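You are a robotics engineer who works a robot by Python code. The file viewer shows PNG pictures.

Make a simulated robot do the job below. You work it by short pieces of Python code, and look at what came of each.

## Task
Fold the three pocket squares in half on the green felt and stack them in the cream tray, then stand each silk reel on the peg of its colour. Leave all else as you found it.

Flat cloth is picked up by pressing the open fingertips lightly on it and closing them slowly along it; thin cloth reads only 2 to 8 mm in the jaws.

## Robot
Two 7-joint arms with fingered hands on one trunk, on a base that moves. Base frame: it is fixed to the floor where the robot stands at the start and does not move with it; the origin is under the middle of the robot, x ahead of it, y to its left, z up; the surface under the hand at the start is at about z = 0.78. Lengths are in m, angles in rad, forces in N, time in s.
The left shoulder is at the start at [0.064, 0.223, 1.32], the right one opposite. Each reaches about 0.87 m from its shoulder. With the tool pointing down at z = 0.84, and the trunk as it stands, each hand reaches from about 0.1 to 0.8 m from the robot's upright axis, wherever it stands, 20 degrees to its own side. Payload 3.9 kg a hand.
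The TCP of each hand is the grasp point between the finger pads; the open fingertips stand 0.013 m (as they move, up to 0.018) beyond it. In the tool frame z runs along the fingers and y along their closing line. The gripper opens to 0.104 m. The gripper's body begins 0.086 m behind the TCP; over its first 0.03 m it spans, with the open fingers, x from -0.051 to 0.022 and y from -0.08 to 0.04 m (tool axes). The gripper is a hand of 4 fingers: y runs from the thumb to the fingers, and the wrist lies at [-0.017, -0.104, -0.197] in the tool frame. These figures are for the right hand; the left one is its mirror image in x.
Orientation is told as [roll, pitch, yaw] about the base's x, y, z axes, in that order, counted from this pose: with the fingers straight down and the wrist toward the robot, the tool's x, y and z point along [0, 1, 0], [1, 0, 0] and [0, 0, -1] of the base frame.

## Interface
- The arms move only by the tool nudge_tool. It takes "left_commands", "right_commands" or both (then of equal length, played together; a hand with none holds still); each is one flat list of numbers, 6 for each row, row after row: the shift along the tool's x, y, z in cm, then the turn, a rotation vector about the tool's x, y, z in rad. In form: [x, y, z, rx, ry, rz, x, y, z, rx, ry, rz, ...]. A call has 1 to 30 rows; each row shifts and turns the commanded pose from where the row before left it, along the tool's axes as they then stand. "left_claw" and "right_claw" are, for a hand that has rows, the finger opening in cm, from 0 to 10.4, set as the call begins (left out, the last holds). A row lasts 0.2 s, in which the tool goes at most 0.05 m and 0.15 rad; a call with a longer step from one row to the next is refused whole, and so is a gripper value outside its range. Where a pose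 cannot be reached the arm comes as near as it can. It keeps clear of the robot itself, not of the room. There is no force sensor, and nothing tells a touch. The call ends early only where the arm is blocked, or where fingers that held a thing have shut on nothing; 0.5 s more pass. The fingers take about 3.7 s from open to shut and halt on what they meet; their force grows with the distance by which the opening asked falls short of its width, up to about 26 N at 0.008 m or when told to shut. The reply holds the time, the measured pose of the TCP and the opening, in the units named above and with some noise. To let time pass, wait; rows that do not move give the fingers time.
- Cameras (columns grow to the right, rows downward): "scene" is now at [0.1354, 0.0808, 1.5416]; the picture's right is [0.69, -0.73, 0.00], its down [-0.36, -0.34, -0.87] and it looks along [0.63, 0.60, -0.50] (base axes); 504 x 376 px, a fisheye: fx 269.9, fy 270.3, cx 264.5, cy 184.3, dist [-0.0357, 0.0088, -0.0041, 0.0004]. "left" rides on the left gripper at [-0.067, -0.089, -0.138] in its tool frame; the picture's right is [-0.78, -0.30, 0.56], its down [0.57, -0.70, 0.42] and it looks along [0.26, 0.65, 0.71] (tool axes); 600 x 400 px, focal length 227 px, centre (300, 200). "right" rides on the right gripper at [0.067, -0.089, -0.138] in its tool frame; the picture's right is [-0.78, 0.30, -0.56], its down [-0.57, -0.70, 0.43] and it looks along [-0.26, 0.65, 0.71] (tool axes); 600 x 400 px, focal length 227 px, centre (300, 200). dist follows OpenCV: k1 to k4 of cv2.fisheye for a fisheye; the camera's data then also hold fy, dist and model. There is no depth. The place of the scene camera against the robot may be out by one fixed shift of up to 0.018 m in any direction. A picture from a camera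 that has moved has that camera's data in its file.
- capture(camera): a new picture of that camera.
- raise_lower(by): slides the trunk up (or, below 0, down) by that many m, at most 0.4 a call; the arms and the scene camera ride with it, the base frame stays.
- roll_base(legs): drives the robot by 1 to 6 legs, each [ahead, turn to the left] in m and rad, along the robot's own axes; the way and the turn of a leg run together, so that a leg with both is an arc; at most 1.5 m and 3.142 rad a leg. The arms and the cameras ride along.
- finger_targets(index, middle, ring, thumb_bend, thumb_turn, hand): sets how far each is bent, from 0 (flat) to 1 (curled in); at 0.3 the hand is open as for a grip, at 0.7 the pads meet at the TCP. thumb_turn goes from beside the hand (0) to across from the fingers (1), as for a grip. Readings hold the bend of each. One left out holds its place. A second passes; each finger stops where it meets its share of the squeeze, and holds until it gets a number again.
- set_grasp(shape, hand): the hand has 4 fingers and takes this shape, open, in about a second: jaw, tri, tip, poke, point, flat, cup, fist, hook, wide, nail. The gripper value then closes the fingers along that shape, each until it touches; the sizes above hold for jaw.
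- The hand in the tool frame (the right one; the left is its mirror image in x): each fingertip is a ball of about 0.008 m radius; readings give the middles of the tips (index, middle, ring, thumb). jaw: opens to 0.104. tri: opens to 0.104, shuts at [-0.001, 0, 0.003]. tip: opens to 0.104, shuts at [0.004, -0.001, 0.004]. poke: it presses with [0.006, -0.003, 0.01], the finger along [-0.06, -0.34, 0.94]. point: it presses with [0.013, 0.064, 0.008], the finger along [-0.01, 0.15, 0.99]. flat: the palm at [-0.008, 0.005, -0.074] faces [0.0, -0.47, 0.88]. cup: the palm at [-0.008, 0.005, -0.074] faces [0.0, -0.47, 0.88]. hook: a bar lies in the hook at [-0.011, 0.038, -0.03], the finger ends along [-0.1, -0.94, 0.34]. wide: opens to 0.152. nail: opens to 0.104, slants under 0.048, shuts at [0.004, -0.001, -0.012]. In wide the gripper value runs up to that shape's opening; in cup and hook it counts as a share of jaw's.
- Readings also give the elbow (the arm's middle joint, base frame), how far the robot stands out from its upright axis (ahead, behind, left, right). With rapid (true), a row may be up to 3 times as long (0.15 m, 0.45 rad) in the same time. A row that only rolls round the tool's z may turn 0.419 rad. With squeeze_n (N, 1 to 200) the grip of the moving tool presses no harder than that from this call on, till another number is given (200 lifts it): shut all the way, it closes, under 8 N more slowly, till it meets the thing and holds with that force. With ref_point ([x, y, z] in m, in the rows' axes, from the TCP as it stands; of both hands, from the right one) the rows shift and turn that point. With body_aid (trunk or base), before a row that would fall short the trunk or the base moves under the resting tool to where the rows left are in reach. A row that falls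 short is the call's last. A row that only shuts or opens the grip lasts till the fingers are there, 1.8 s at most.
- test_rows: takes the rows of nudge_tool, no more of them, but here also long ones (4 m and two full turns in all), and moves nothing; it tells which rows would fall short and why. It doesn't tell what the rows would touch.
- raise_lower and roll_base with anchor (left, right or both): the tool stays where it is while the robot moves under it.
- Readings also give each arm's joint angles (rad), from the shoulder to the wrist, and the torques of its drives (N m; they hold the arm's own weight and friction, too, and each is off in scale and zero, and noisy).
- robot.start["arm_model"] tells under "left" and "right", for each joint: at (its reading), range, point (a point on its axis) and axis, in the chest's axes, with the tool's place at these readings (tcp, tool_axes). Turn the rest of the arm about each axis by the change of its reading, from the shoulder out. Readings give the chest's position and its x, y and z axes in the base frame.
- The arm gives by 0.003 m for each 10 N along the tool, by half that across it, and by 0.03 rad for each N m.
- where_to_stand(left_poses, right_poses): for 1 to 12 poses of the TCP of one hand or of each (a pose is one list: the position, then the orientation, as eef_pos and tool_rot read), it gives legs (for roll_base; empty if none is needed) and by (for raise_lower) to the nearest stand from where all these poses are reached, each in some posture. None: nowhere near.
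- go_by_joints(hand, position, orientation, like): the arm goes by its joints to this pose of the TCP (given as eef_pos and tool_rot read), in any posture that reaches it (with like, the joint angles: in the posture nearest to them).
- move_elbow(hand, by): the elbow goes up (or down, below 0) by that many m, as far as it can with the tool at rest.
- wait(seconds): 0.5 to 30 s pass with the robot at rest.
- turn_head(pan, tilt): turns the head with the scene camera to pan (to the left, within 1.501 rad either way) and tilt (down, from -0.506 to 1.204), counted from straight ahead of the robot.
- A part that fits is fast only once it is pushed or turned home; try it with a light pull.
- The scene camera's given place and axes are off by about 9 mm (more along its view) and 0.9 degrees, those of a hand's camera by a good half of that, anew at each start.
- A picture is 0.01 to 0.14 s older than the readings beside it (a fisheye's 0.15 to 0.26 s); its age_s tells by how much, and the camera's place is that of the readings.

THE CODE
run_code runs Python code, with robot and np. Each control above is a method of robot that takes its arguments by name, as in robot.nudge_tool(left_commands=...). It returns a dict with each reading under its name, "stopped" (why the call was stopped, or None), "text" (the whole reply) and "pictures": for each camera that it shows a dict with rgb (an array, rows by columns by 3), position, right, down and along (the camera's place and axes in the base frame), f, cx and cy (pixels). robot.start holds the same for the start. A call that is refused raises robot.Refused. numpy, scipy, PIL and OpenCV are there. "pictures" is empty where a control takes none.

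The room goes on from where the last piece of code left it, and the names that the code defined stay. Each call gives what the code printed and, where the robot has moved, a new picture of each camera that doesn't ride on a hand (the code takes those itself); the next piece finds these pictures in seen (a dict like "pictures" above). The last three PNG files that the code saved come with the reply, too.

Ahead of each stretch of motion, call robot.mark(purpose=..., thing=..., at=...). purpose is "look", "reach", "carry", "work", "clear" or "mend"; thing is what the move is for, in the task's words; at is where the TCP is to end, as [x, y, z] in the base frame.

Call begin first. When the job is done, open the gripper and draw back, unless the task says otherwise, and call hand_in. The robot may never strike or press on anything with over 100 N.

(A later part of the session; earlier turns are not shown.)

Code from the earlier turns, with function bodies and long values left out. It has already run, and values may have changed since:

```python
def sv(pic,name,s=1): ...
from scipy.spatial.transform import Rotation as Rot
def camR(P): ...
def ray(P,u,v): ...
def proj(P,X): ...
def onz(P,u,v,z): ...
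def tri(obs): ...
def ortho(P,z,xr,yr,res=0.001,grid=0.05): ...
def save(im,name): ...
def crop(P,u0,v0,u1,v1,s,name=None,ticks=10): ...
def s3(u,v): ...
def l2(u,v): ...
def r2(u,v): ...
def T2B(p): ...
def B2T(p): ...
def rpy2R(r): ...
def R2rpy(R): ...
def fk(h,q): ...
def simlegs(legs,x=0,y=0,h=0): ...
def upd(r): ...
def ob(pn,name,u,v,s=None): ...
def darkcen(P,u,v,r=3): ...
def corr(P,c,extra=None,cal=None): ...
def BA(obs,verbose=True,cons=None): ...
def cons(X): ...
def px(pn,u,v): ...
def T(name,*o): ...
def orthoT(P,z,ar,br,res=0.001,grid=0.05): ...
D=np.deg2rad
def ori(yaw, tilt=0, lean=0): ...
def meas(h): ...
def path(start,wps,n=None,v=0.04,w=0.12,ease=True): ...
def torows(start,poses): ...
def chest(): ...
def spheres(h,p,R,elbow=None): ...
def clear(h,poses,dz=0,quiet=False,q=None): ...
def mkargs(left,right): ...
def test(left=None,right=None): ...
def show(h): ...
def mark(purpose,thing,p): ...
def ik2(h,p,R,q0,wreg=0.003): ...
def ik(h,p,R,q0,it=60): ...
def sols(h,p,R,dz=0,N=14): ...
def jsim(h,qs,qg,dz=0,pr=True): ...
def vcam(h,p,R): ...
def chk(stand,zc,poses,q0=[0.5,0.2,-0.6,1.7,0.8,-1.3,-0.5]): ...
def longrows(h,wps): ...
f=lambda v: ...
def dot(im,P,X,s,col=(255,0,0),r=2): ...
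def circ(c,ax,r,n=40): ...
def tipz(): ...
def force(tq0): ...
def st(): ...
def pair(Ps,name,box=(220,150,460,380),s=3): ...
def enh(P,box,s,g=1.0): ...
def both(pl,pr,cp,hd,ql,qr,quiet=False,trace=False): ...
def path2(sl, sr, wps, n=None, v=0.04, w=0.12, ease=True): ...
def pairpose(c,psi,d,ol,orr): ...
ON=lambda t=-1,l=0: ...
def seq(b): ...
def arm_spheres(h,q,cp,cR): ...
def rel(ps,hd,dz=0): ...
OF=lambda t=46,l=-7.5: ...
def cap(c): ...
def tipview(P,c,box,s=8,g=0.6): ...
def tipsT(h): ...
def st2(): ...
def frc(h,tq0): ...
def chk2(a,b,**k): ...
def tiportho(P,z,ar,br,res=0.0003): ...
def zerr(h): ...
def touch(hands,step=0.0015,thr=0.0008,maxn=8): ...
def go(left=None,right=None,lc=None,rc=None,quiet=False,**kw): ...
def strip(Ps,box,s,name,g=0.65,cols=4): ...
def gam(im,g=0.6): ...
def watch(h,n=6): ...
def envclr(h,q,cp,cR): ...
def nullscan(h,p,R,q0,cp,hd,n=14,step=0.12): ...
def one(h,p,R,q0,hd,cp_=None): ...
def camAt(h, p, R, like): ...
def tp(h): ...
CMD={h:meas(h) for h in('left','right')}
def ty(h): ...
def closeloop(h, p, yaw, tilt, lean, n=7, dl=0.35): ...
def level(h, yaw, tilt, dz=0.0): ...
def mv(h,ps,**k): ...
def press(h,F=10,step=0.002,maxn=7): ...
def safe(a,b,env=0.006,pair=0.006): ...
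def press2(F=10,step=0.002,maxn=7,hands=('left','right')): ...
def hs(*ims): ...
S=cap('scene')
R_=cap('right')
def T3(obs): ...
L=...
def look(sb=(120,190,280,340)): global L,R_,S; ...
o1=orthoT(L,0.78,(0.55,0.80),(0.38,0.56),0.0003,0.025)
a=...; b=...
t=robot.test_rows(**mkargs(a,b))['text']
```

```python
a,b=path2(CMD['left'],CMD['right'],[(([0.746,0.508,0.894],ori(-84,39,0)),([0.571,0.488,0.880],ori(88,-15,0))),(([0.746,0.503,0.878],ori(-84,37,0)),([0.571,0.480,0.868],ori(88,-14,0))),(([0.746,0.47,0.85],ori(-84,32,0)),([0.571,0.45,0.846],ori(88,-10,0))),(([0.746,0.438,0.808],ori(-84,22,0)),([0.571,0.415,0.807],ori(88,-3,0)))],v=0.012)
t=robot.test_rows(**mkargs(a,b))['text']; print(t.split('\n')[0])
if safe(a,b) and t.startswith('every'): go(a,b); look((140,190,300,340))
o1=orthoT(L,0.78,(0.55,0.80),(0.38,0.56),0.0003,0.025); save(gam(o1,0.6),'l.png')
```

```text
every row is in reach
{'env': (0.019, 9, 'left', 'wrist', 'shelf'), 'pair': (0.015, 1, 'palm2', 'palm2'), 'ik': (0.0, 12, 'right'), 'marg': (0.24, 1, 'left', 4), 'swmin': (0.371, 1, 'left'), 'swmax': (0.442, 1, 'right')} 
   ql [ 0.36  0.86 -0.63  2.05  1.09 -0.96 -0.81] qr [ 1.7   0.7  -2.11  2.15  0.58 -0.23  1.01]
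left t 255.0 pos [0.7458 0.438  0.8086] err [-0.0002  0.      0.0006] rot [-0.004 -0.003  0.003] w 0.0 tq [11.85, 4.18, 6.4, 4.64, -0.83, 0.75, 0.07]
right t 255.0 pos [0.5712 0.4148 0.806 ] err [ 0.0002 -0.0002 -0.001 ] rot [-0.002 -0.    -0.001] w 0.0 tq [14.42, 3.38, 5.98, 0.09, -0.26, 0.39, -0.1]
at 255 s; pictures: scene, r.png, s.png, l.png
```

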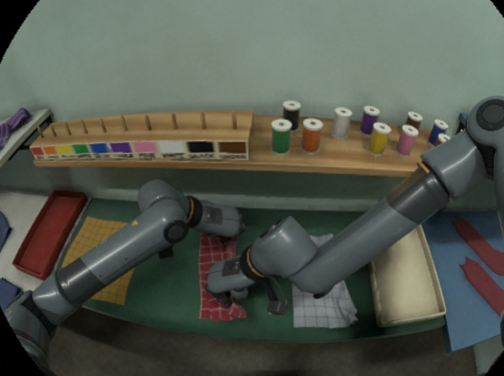

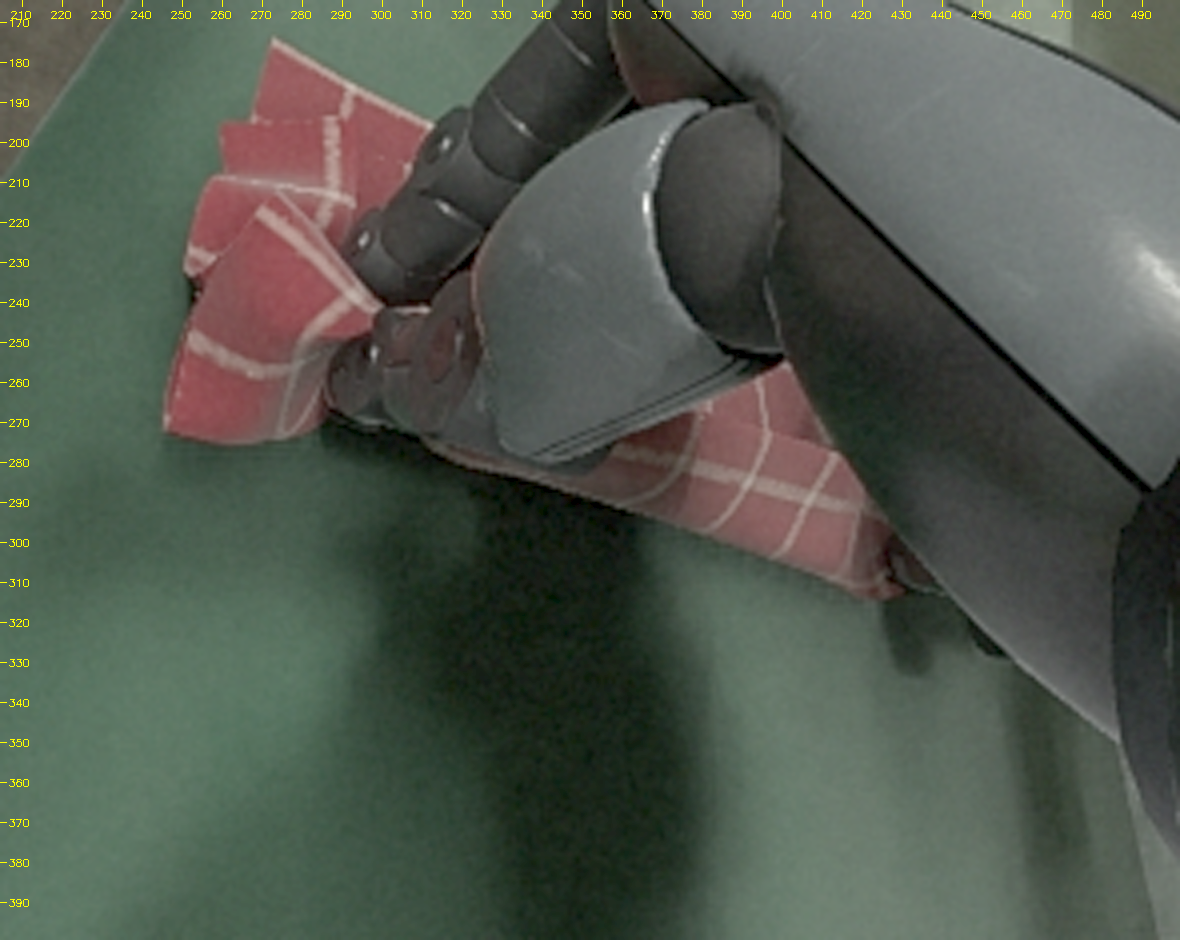

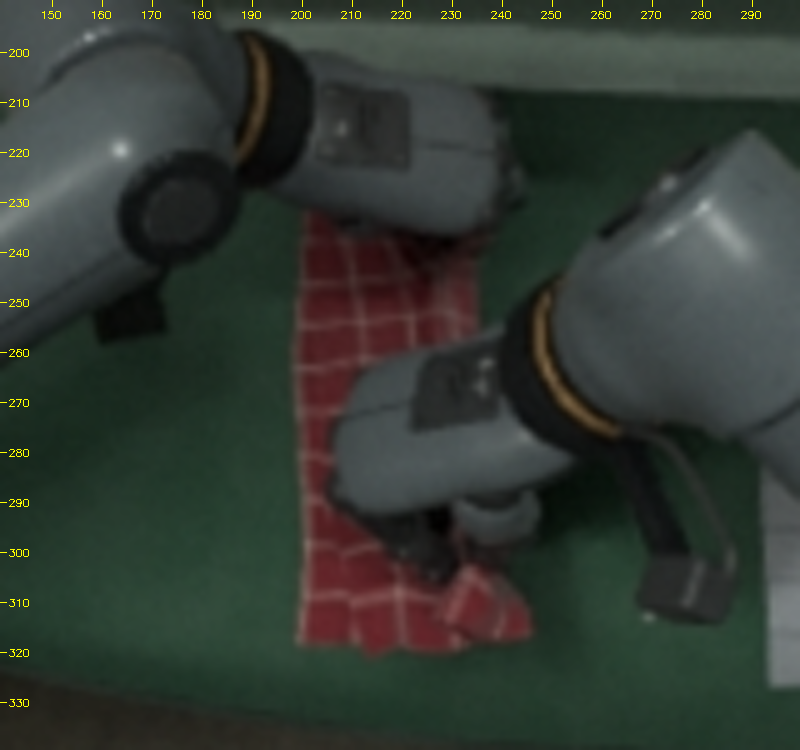

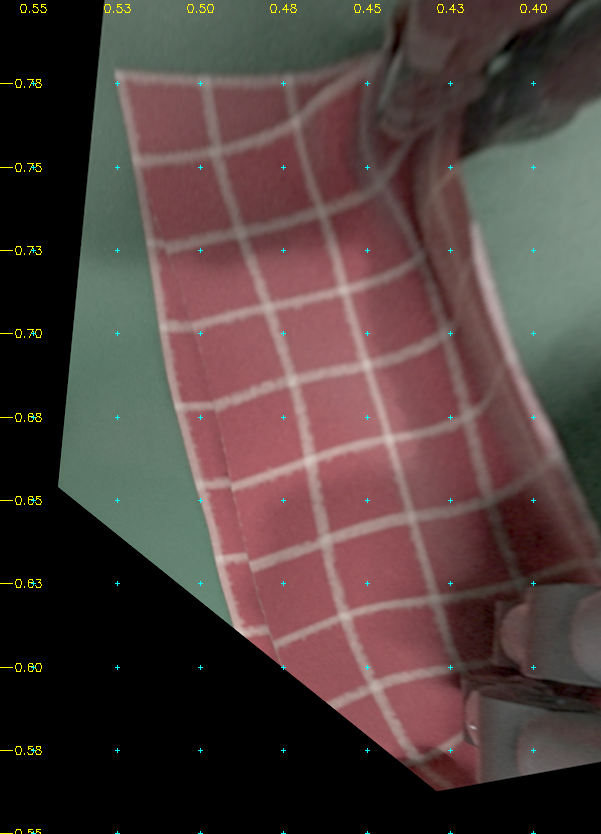

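```python
cp,cR=chest(); hd=np.degrees(np.arctan2(cR[1,0],cR[0,0])); print(cp,hd)
RL=ori(-84,45,0); RR=ori(88,-12,0)
a,b=path2(CMD['left'],CMD['right'],[(([0.744,0.44,0.85],ori(-84,33,0)),([0.569,0.425,0.85],ori(88,-8,0))),(([0.725,0.42,0.928],RL),([0.55,0.425,0.93],RR))],v=0.025)
safe(a,b)
ql,qr=chk2(a,b,quiet=True)
def rotposes(ps,dh):
    Rz=Rot.from_euler('z',D(dh)).as_matrix(); c=np.array([cp[0],cp[1],0]); return [(c+Rz@(p-c),Rz@R) for p,R in ps]
for dh in(-8,-16,-22):
    l_,r_=rotposes([a[-1]],dh),rotposes([b[-1]],dh); print(dh,l_[0][0].round(3),r_[0][0].round(3)); both(l_,r_,cp,D(hd+dh),ql,qr)
dh=-22
s1,s2=l_[0],r_[0]; q1,q2=ql,qr
for w_ in [(([0.765,0.085,0.925],ori(-84,47,0)),([0.59,0.085,0.925],RR)),(([0.768,0.0,0.878],ori(-84,41,0)),([0.593,0.0,0.878],RR)),(([0.768,0.05,0.895],ori(-84,42,0)),([0.593,0.05,0.885],RR)),(([0.768,-0.035,0.81],ori(-84,28,0)),([0.593,-0.035,0.81],ori(88,-3,0)))]:
    a2,b2=path2(s1,s2,[w_],v=0.03,ease=False); print(w_[0][0],end=' '); q1,q2=both(a2,b2,cp,D(hd+dh),q1,q2); s1,s2=a2[-1],b2[-1]
```

```text
[0.2178 0.3062 1.148 ] 3.0272917771782715
{'env': (0.021, 0, 'left', 'wrist', 'shelf'), 'pair': (0.006, 7, 'palm', 'kn'), 'ik': (0.0002, 5, 'right'), 'marg': (0.09, 7, 'left', 4), 'swmin': (0.32, 7, 'left'), 'swmax': (0.418, 0, 'left')} 
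   ql [ 0.2   0.91 -0.51  2.42  0.7  -0.88 -0.7 ] qr [ 2.36  0.63 -2.33  2.26  0.98  0.23  1.15]
-8 [0.736 0.348 0.928] [0.563 0.378 0.93 ]
{'env': (0.013, 0, 'left', 'palm3', 'shelf'), 'pair': (0.006, 0, 'palm', 'kn'), 'ik': (0.0, 0, 'right'), 'marg': (0.09, 0, 'left', 4), 'swmin': (0.32, 0, 'left'), 'swmax': (0.371, 0, 'right')} 
   ql [ 0.2   0.91 -0.51  2.42  0.7  -0.88 -0.7 ] qr [ 2.35  0.63 -2.33  2.26  0.96  0.23  1.17]
-16 [0.737 0.276 0.928] [0.57  0.329 0.93 ]
{'env': (0.008, 0, 'left', 'palm3', 'shelf'), 'pair': (0.006, 0, 'palm', 'kn'), 'ik': (0.0, 0, 'right'), 'marg': (0.09, 0, 'left', 4), 'swmin': (0.32, 0, 'left'), 'swmax': (0.371, 0, 'right')} 
   ql [ 0.2   0.91 -0.51  2.42  0.7  -0.88 -0.7 ] qr [ 2.35  0.63 -2.33  2.26  0.96  0.23  1.17]
-22 [0.731 0.222 0.928] [0.57  0.292 0.93 ]
{'env': (0.008, 0, 'left', 'flange', 'shelf'), 'pair': (0.006, 0, 'palm', 'kn'), 'ik': (0.0, 0, 'right'), 'marg': (0.09, 0, 'left', 4), 'swmin': (0.32, 0, 'left'), 'swmax': (0.371, 0, 'right')} 
   ql [ 0.2   0.91 -0.51  2.42  0.7  -0.88 -0.7 ] qr [ 2.35  0.63 -2.33  2.26  0.96  0.23  1.17]
[0.765, 0.085, 0.925] {'env': (0.003, 6, 'right', 'housing', 'bshelf'), 'pair': (0.002, 3, 'palm', 'kn'), 'ik': (0.0003, 6, 'right'), 'marg': (0.05, 2, 'right', 3), 'swmin': (0.326, 0, 'left'), 'swmax': (0.426, 6, 'right')} 
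   ql [ 0.52  0.34 -0.84  1.96 -0.02 -1.16 -0.25] qr [ 1.92  1.11 -2.26  1.82 -0.33  0.95  1.56]
[0.768, 0.0, 0.878] {'env': (-0.016, 2, 'right', 'wrist', 'bshelf'), 'pair': (0.007, 0, 'palm', 'kn'), 'ik': (0.0002, 0, 'right'), 'marg': (0.39, 0, 'right', 3), 'swmin': (0.426, 0, 'left'), 'swmax': (0.488, 3, 'left')} 
   ql [ 0.66  0.13 -0.88  1.6  -0.   -1.07 -0.17] qr [ 1.55  1.23 -1.97  1.62 -0.57  1.12  1.51]
[0.768, 0.05, 0.895] {'env': (-0.008, 0, 'right', 'wrist', 'bshelf'), 'pair': (0.013, 1, 'palm2', 'palm2'), 'ik': (0.0, 1, 'right'), 'marg': (0.59, 0, 'left', 2), 'swmin': (0.443, 1, 'right'), 'swmax': (0.466, 0, 'left')} 
   ql [ 0.58  0.25 -0.85  1.8   0.02 -1.12 -0.22] qr [ 1.53  1.19 -1.89  1.69 -0.62  1.06  1.65]
[0.768, -0.035, 0.81] {'env': (0.005, 0, 'right', 'wrist', 'bshelf'), 'pair': (0.019, 0, 'palm2', 'palm2'), 'ik': (0.0, 4, 'right'), 'marg': (0.42, 4, 'left', 2), 'swmin': (0.445, 0, 'right'), 'swmax': (0.548, 4, 'left')} 
   ql [ 0.73  0.02 -0.86  1.31  0.2  -0.96 -0.17] qr [ 1.29  1.28 -1.81  1.58 -0.67  0.99  1.33]
at 255 s; pictures: none, as the robot has not moved
```

```python
import io,contextlib
def quietboth(a,b,cp_,hd_,q1,q2):
    buf=io.StringIO()
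    with contextlib.redirect_stdout(buf): q=both(a,b,cp_,D(hd_),q1,q2)
    return eval(buf.getvalue().split('\n')[0]),q
res=[]
for yr in(88,78,68):
  for tr in(-12,-6,0):
    for lr in (0,8):
        RR=ori(yr,tr,lr); q1,q2=[0.52,0.34,-0.84,1.96,-0.02,-1.16,-0.25],[1.92,1.11,-2.26,1.82,-0.33,0.95,1.56]; e=9;p=9;en=None
        for bb,z,tl in((0.085,0.92,46),(0.04,0.893,42),(0.0,0.875,40),(-0.035,0.81,28)):
            W,(q1,q2)=quietboth([(np.array([0.762,bb,z]),ori(-84,tl,0))],[(np.array([0.587,bb,z]),RR)],cp,hd-22,q1,q2)
            if W['env'][0]<e: e=W['env'][0]; en=W['env'][2:]
            p=min(p,W['pair'][0])
        print(yr,tr,lr,e,en,p)
```

```text
88 -12 0 -0.01 ('right', 'wrist', 'bshelf') 0.006
88 -12 8 -0.009 ('right', 'wrist', 'bshelf') 0.003
88 -6 0 -0.006 ('right', 'wrist', 'bshelf') 0.011
88 -6 8 -0.004 ('right', 'wrist', 'bshelf') 0.01
88 0 0 0.009 ('right', 'wrist', 'bshelf') 0.016
88 0 8 0.011 ('right', 'housing', 'bshelf') 0.01
78 -12 0 -0.006 ('right', 'wrist', 'bshelf') 0.006
78 -12 8 -0.006 ('right', 'wrist', 'bshelf') 0.004
78 -6 0 0.007 ('right', 'wrist', 'bshelf') 0.01
78 -6 8 0.008 ('right', 'housing', 'bshelf') 0.008
78 0 0 0.013 ('left', 'palm3', 'shelf') 0.015
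78 0 8 0.013 ('left', 'palm3', 'shelf') 0.009
68 -12 0 0.004 ('right', 'wrist', 'bshelf') 0.006
68 -12 8 0.003 ('right', 'housing', 'bshelf') 0.004
68 -6 0 0.013 ('left', 'palm3', 'shelf') 0.011
68 -6 8 0.013 ('left', 'palm3', 'shelf') 0.007
68 0 0 0.013 ('left', 'palm3', 'shelf') 0.014
68 0 8 0.013 ('left', 'palm3', 'shelf') 0.009
at 255 s; pictures: none, as the robot has not moved
```

```python
mark('carry','red pocket square',[0.757,0.085,0.92])
RL=ori(-80,45,0); RR=ori(90,-8,0)
a,b=path2(CMD['left'],CMD['right'],[(([0.743,0.44,0.85],ori(-83,33,0)),([0.566,0.42,0.85],ori(89,-6,0))),(([0.718,0.44,0.928],RL),([0.54,0.42,0.93],RR))],v=0.025)
t=robot.test_rows(**mkargs(a,b))['text']; print(t.split('\n')[0])
ok=safe(a,b) and t.startswith('every')
ql,qr=chk2(a,b,quiet=True)
for dh in(-8,-16,-22):
    l_,r_=rotposes([a[-1]],dh),rotposes([b[-1]],dh); print(dh,l_[0][0].round(3),r_[0][0].round(3)); W,_=quietboth(l_,r_,cp,hd+dh,ql,qr); print(W['env'],W['pair']); ok&=W['env'][0]>0.008
if ok:
    go(a,b); look((140,190,300,340))
```

```text
every row is in reach
{'env': (0.021, 0, 'left', 'wrist', 'shelf'), 'pair': (0.019, 7, 'palm', 'kn'), 'ik': (0.0002, 6, 'right'), 'marg': (0.06, 7, 'left', 4), 'swmin': (0.312, 7, 'left'), 'swmax': (0.418, 0, 'left')} 
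   ql [ 0.1   0.95 -0.44  2.45  0.71 -0.82 -0.68] qr [ 2.32  0.69 -2.26  2.34  1.06  0.1   0.99]
-8 [0.732 0.369 0.928] [0.553 0.374 0.93 ]
(0.017, 0, 'left', 'palm2', 'shelf') (0.019, 0, 'palm', 'kn')
-16 [0.736 0.297 0.928] [0.559 0.327 0.93 ]
(0.011, 0, 'left', 'palm3', 'shelf') (0.019, 0, 'palm', 'kn')
-22 [0.732 0.243 0.928] [0.559 0.291 0.93 ]
(0.01, 0, 'left', 'palm3', 'shelf') (0.019, 0, 'palm', 'kn')
left t 256.9 pos [0.7172 0.4401 0.9295] err [-0.0008  0.0001  0.0015] rot [-0.006 -0.001 -0.   ] w 0.0 tq [8.67, 4.65, 5.76, 4.11, -1.57, 0.92, 0.02]
right t 256.9 pos [0.5405 0.4197 0.929 ] err [ 0.0005 -0.0003 -0.001 ] rot [-0.004 -0.002  0.001] w 0.0 tq [12.76, 3.34, 5.87, -1.37, -0.07, 0.99, 0.11]
at 257 s; pictures: scene, r.png, l.png, s.png
```

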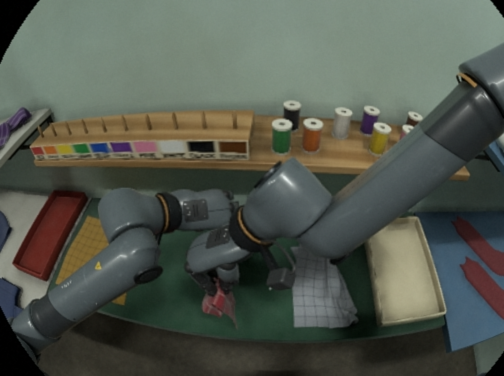

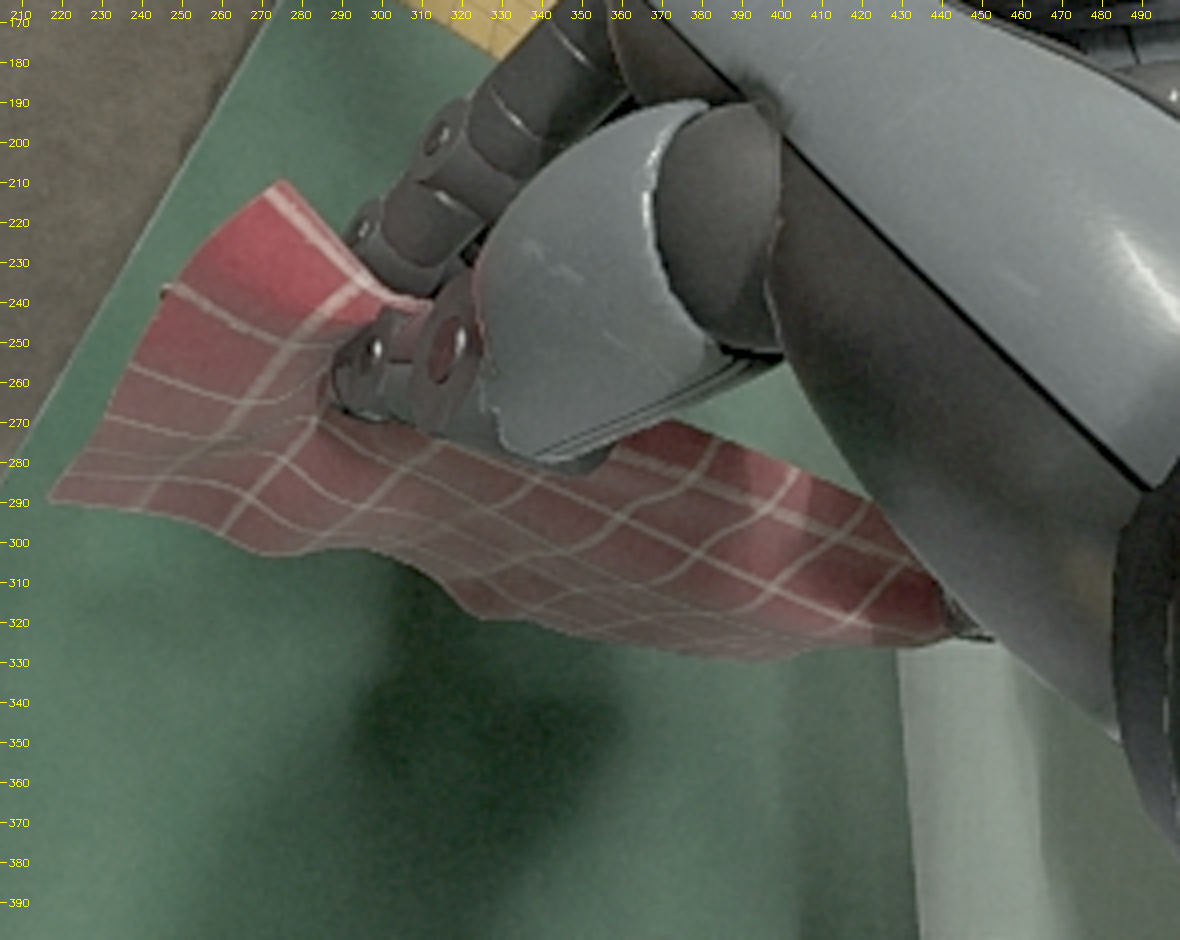

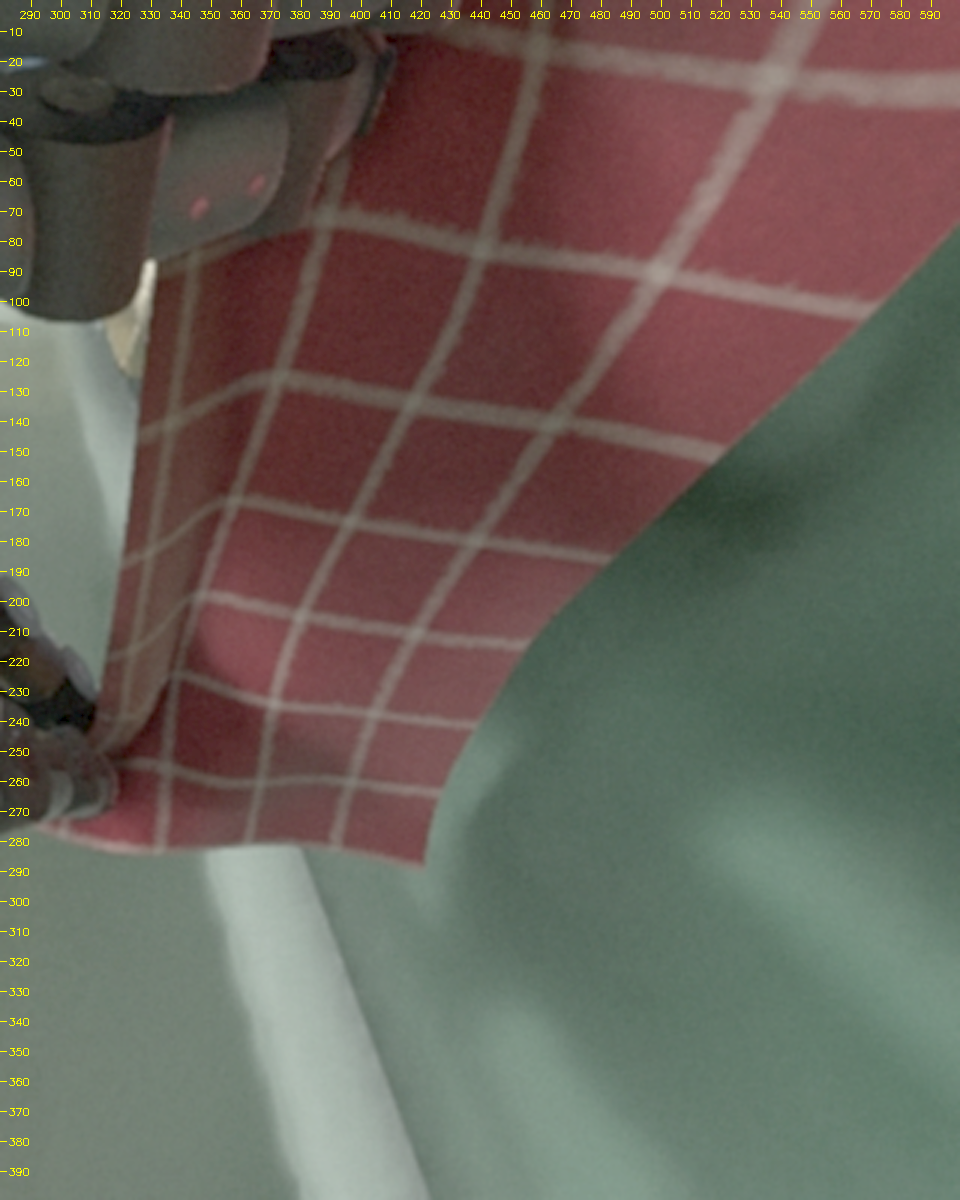

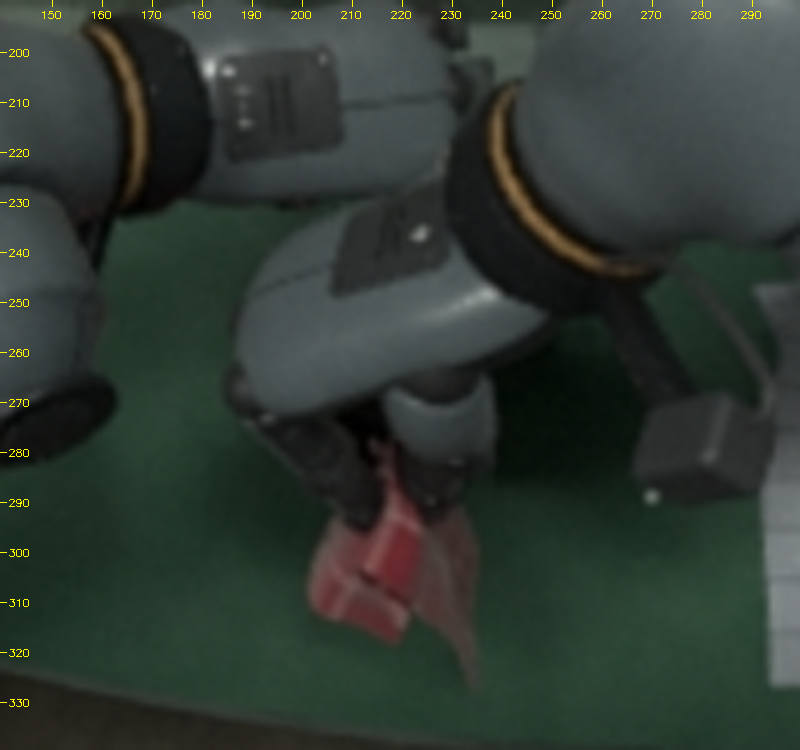

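```python
def roll(legs,anchor=None):
    global cp,cR,hd
    c0,R0=chest()
    r=upd(robot.roll_base(legs=legs,**({'anchor':anchor} if anchor else {})))
    cp,cR=chest(); hd=np.degrees(np.arctan2(cR[1,0],cR[0,0]))
    for h in('left','right'): CMD[h]=meas(h)
    print('chest',cp,'hd',round(hd,1),{h:CMD[h][0] for h in CMD})
roll([[0,-0.38]])
RL=ori(-84,46,0); RR=ori(74,-8,0)
a,b=path2(CMD['left'],CMD['right'],[(([0.742,0.17,0.927],ori(-92,46,0)),([0.566,0.19,0.93],ori(72,-8,0))),(([0.757,0.085,0.92],RL),([0.58,0.095,0.922],RR))],v=0.035)
t=robot.test_rows(**mkargs(a,b))['text']; print(t.split('\n')[0]); print(safe(a,b))
```

```text
chest [0.218  0.3057 1.1476] hd -18.8 {'left': array([0.7308, 0.2442, 0.9294]), 'right': array([0.5592, 0.2912, 0.9288])}
every row is in reach
{'env': (0.009, 0, 'left', 'palm3', 'shelf'), 'pair': (0.006, 3, 'housing', 'kn'), 'ik': (0.0003, 7, 'right'), 'marg': (0.03, 3, 'right', 3), 'swmin': (0.31, 0, 'left'), 'swmax': (0.403, 7, 'left')} 
   ql [ 0.54  0.37 -0.87  1.98 -0.01 -1.17 -0.19] qr [ 2.    1.22 -2.33  2.01 -0.4   0.67  1.76]
True
at 261 s; pictures: scene
```

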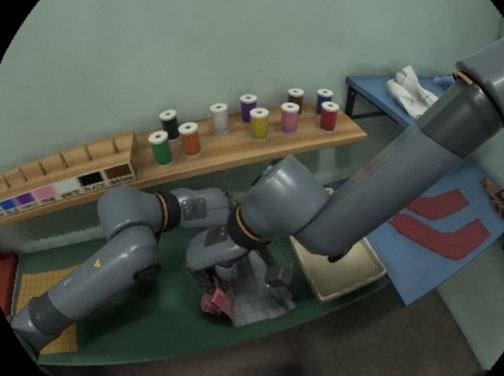

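```python
a,b=path2(CMD['left'],CMD['right'],[(([0.742,0.17,0.925],ori(-90,45,0)),([0.566,0.18,0.925],ori(72,-7,0))),(([0.757,0.08,0.918],ori(-84,45,0)),([0.58,0.08,0.918],ori(74,-7,0)))],v=0.035)
t=robot.test_rows(**mkargs(a,b))['text']; print(t.split('\n')[0])
if safe(a,b) and t.startswith('every'):
    go(a,b); look((220,160,400,330))
    o1=orthoT(L,0.801,(0.50,0.86),(-0.12,0.16),0.0005,0.025); o2=orthoT(R_,0.801,(0.50,0.86),(-0.12,0.16),0.0005,0.025); save(gam(hs(o1,o2),0.6),'l.png')
    sv(R_,'r.png',2)
```

```text
every row is in reach
{'env': (0.009, 0, 'left', 'palm3', 'shelf'), 'pair': (0.012, 4, 'palm', 'kn'), 'ik': (0.0003, 8, 'right'), 'marg': (0.03, 3, 'right', 3), 'swmin': (0.31, 0, 'left'), 'swmax': (0.408, 8, 'left')} 
   ql [ 0.55  0.36 -0.87  1.96  0.01 -1.17 -0.19] qr [ 1.91  1.29 -2.25  1.99 -0.5   0.71  1.79]
left t 265.2 pos [0.755  0.0785 0.9196] err [-0.002  -0.0015  0.0016] rot [-0.    -0.    -0.004] w 0.0 tq [12.33, -0.58, 5.49, 5.46, -1.94, 0.55, -0.06]
right t 265.2 pos [0.5804 0.0786 0.9182] err [ 0.0004 -0.0014  0.0002] rot [-0.001  0.003  0.   ] w 0.0 tq [13.48, 0.01, 4.93, -2.01, 0.53, 0.94, 0.12]
at 265 s; pictures: scene, s.png, l.png, r.png
```

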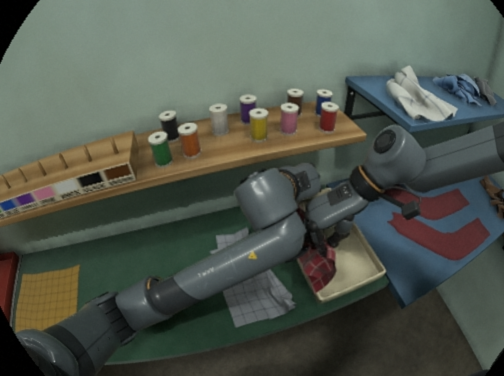

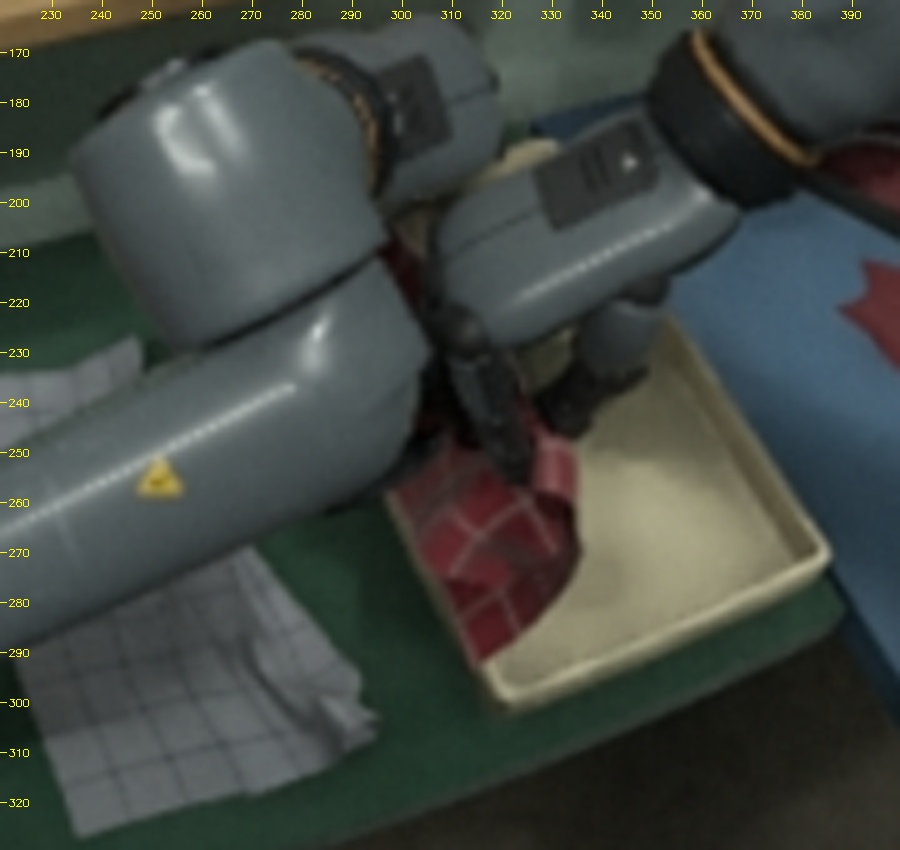

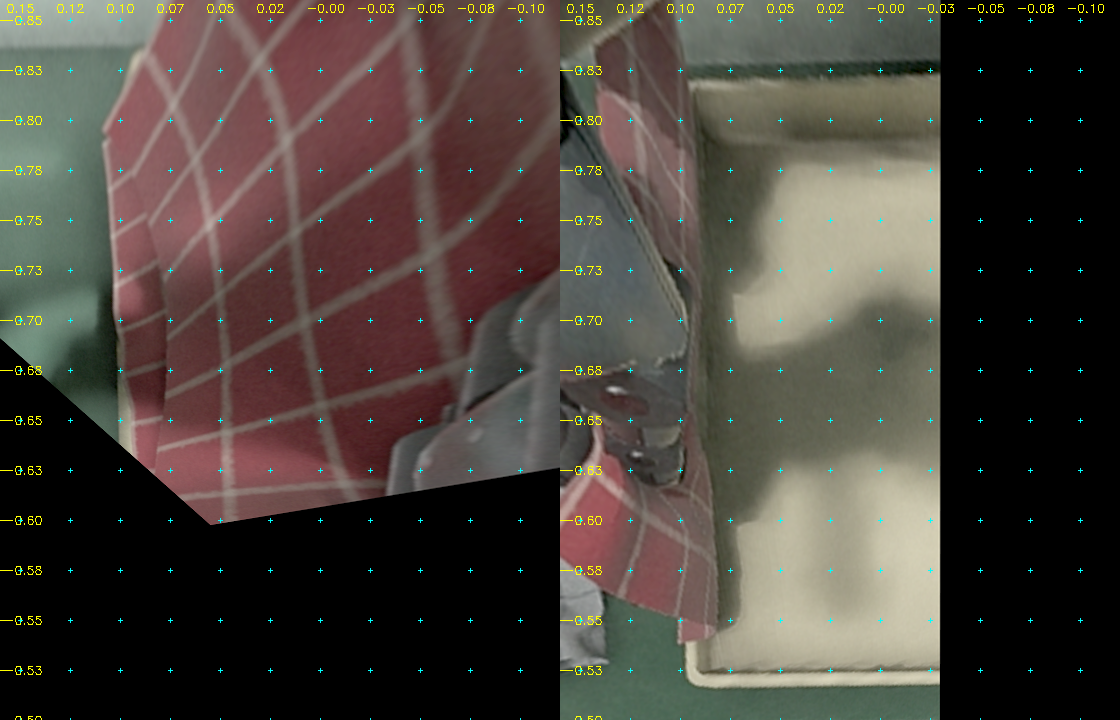

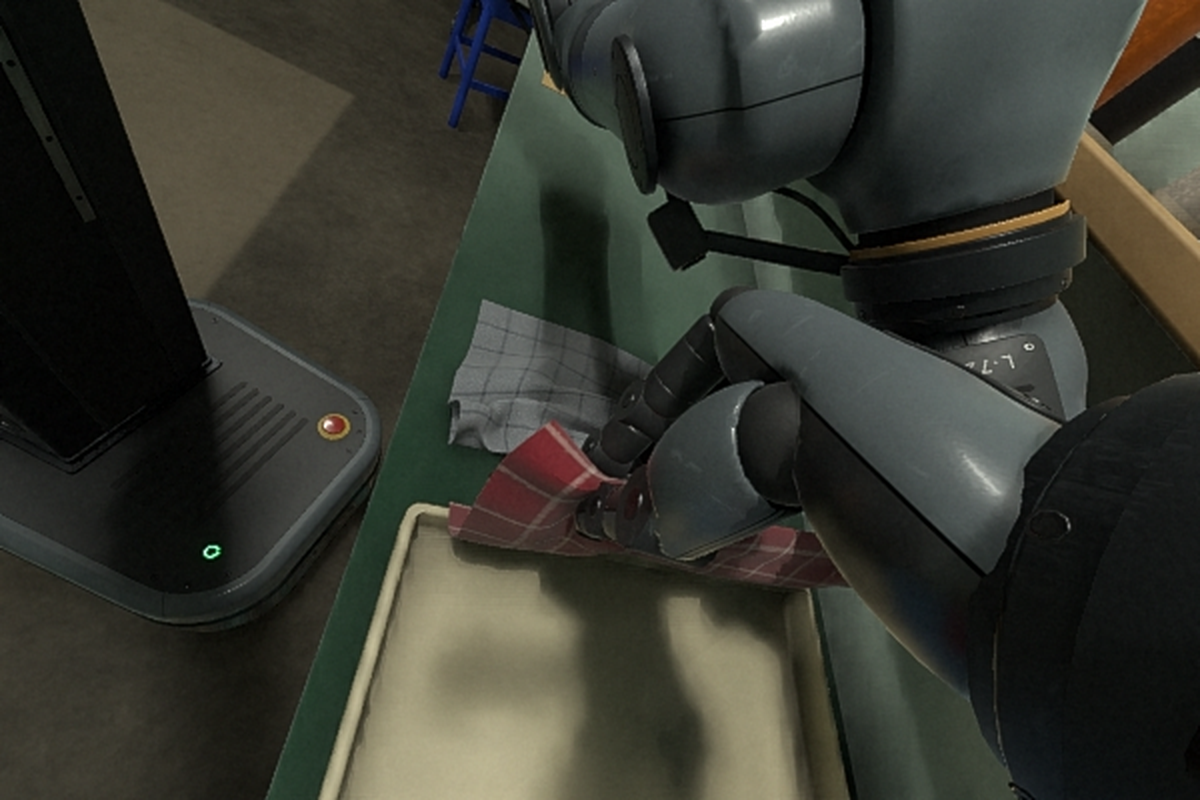

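```python
mark('carry','red pocket square',[0.759,-0.03,0.81])
a,b=path2(CMD['left'],CMD['right'],[(([0.758,0.04,0.905],ori(-84,43,0)),([0.581,0.04,0.905],ori(72,-6,0))),(([0.759,0.005,0.892],ori(-84,42,0)),([0.582,0.005,0.893],ori(70,-5,0)))],v=0.015)
t=robot.test_rows(**mkargs(a,b))['text']; print(t.split('\n')[0])
if safe(a,b) and t.startswith('every'):
    go(a,b); look((250,160,400,320))
    o1=orthoT(L,0.783,(0.50,0.86),(-0.12,0.16),0.0005,0.025); o2=orthoT(R_,0.783,(0.50,0.86),(-0.12,0.16),0.0005,0.025); save(gam(hs(o1,o2),0.6),'l.png')
```

```text
every row is in reach
{'env': (0.015, 0, 'left', 'palm3', 'shelf'), 'pair': (0.013, 0, 'palm', 'kn'), 'ik': (0.0003, 1, 'right'), 'marg': (0.15, 0, 'right', 3), 'swmin': (0.379, 0, 'right'), 'swmax': (0.474, 7, 'left')} 
   ql [ 0.67  0.17 -0.91  1.66 -0.   -1.11 -0.14] qr [ 1.52  1.47 -1.89  1.89 -0.72  0.83  1.8 ]
left t 267.5 pos [0.7557 0.003  0.8939] err [-0.0033 -0.002   0.0019] rot [-0.002  0.005 -0.004] w 0.0 tq [14.0, -0.68, 6.2, 4.13, -2.18, 0.29, -0.11]
right t 267.5 pos [0.5817 0.0037 0.8932] err [-0.0003 -0.0013  0.0002] rot [ 0.009  0.006 -0.003] w 0.0 tq [12.47, 1.34, 5.77, -0.99, 0.7, 1.12, 0.18]
at 268 s; pictures: scene, r.png, s.png, l.png
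```

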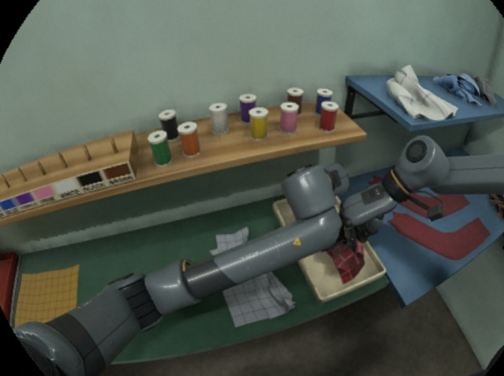

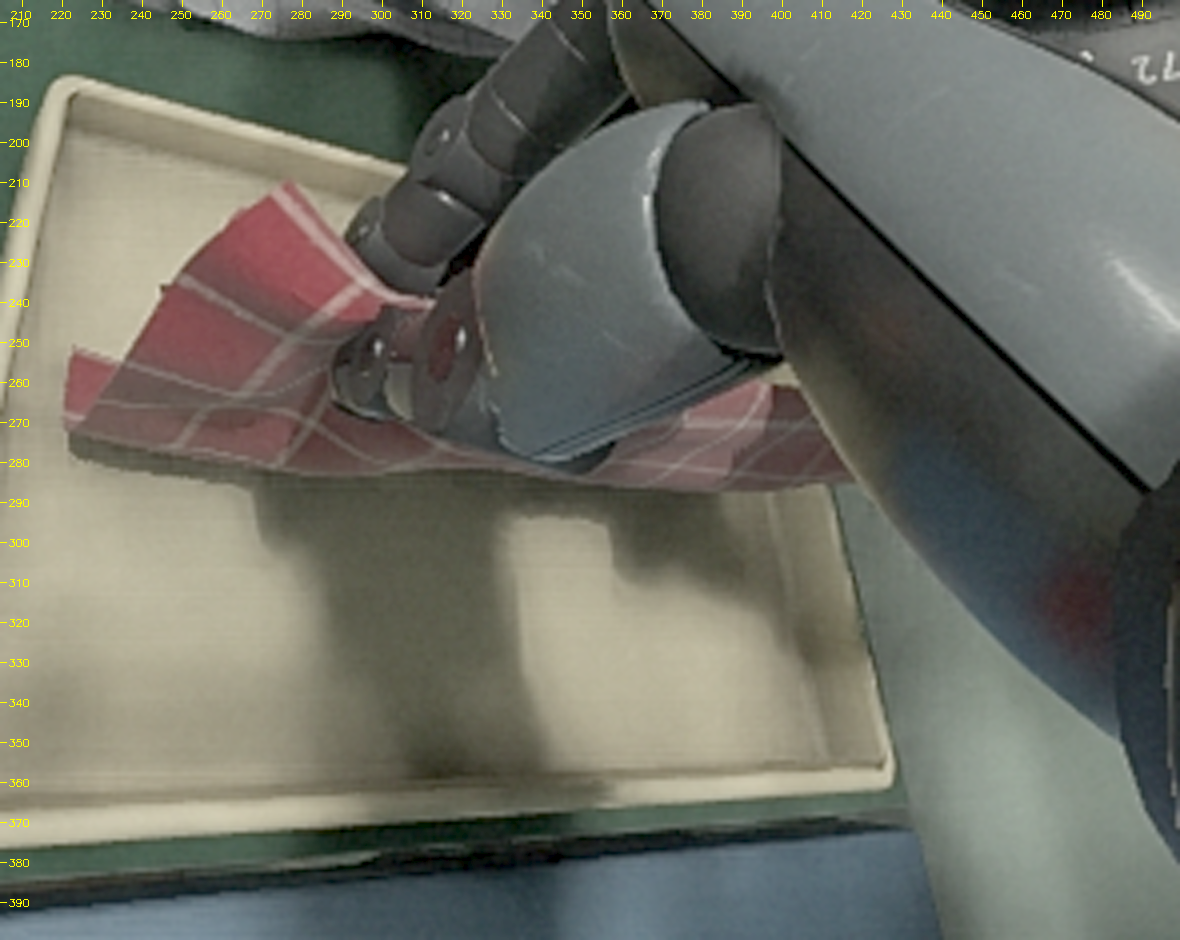

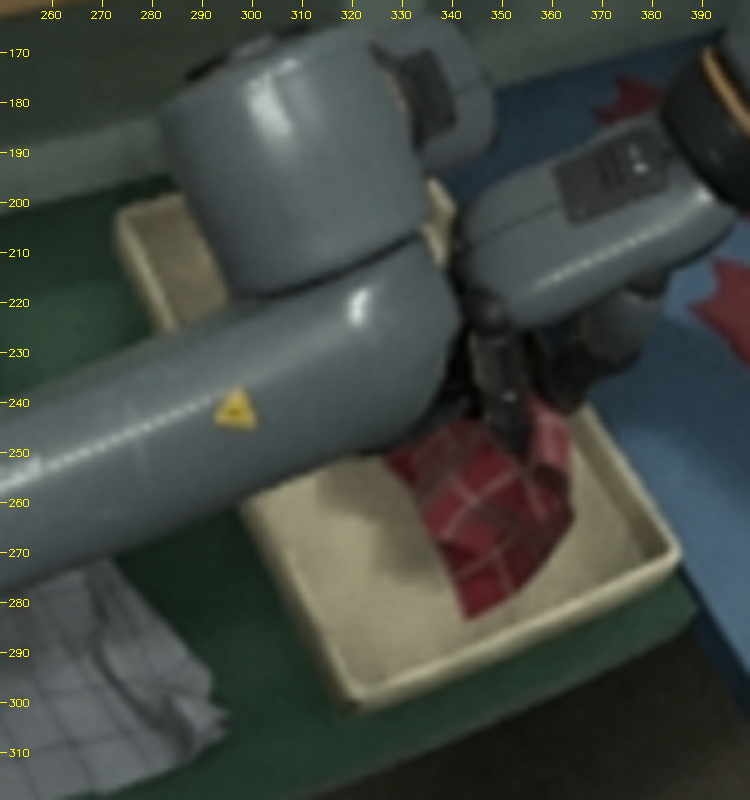

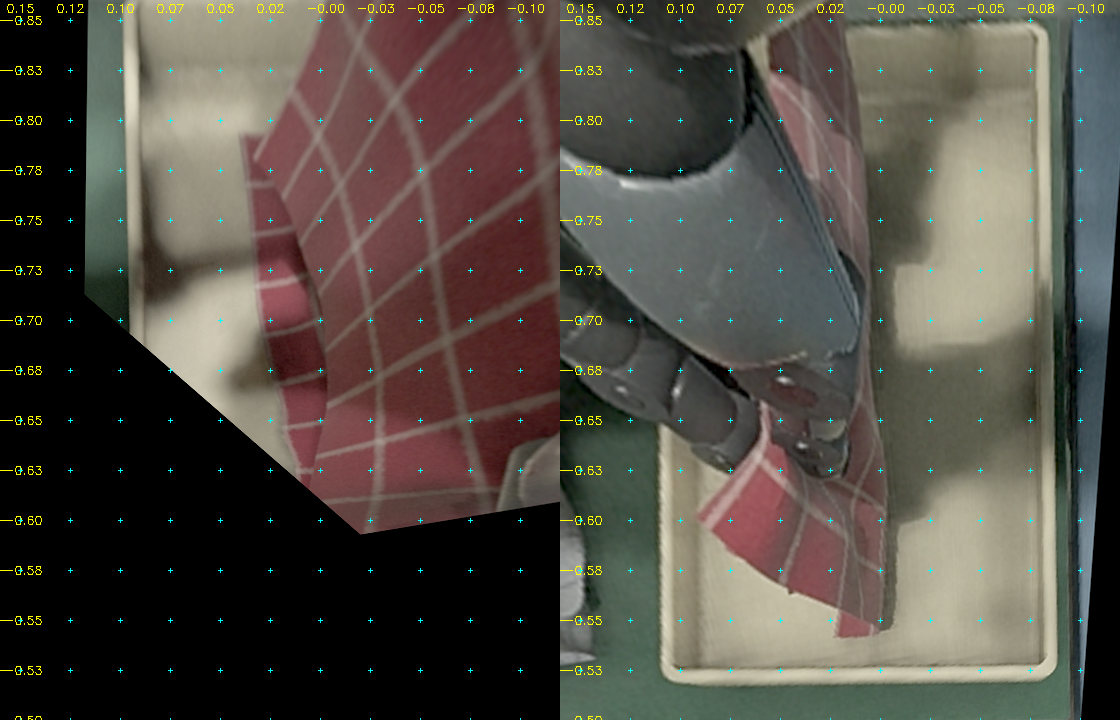

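```python
a,b=path2(CMD['left'],CMD['right'],[(([0.760,0.025,0.91],ori(-84,44,0)),([0.582,0.028,0.913],ori(72,-6,0))),(([0.760,0.068,0.91],ori(-84,44,0)),([0.582,0.078,0.912],ori(76,-7,0)))],v=0.018)
t=robot.test_rows(**mkargs(a,b))['text']; print(t.split('\n')[0])
if safe(a,b) and t.startswith('every'):
    go(a,b); look((250,160,400,320))
    o1=orthoT(L,0.785,(0.50,0.86),(-0.12,0.16),0.0005,0.025); o2=orthoT(R_,0.785,(0.50,0.86),(-0.12,0.16),0.0005,0.025); save(gam(hs(o1,o2),0.6),'l.png')
```

```text
every row is in reach
{'env': (0.014, 1, 'left', 'kn', 'brk1'), 'pair': (0.01, 6, 'housing', 'kn'), 'ik': (0.0002, 0, 'right'), 'marg': (0.4, 0, 'right', 3), 'swmin': (0.381, 6, 'right'), 'swmax': (0.47, 0, 'left')} 
   ql [ 0.61  0.37 -0.91  1.91  0.04 -1.15 -0.13] qr [ 1.59  1.33 -1.86  1.93 -0.74  0.84  1.93]
left t 269.8 pos [0.7581 0.0659 0.9113] err [-0.0019 -0.0021  0.0013] rot [-0.001 -0.002  0.   ] w 0.0 tq [13.0, -0.15, 6.68, 4.39, -1.97, 0.3, -0.09]
right t 269.8 pos [0.5827 0.076  0.9116] err [ 0.0007 -0.002  -0.0004] rot [0.005 0.003 0.003] w 0.0 tq [13.12, 1.98, 6.57, -0.53, 1.1, 0.98, 0.12]
at 270 s; pictures: scene, r.png, s.png, l.png
```

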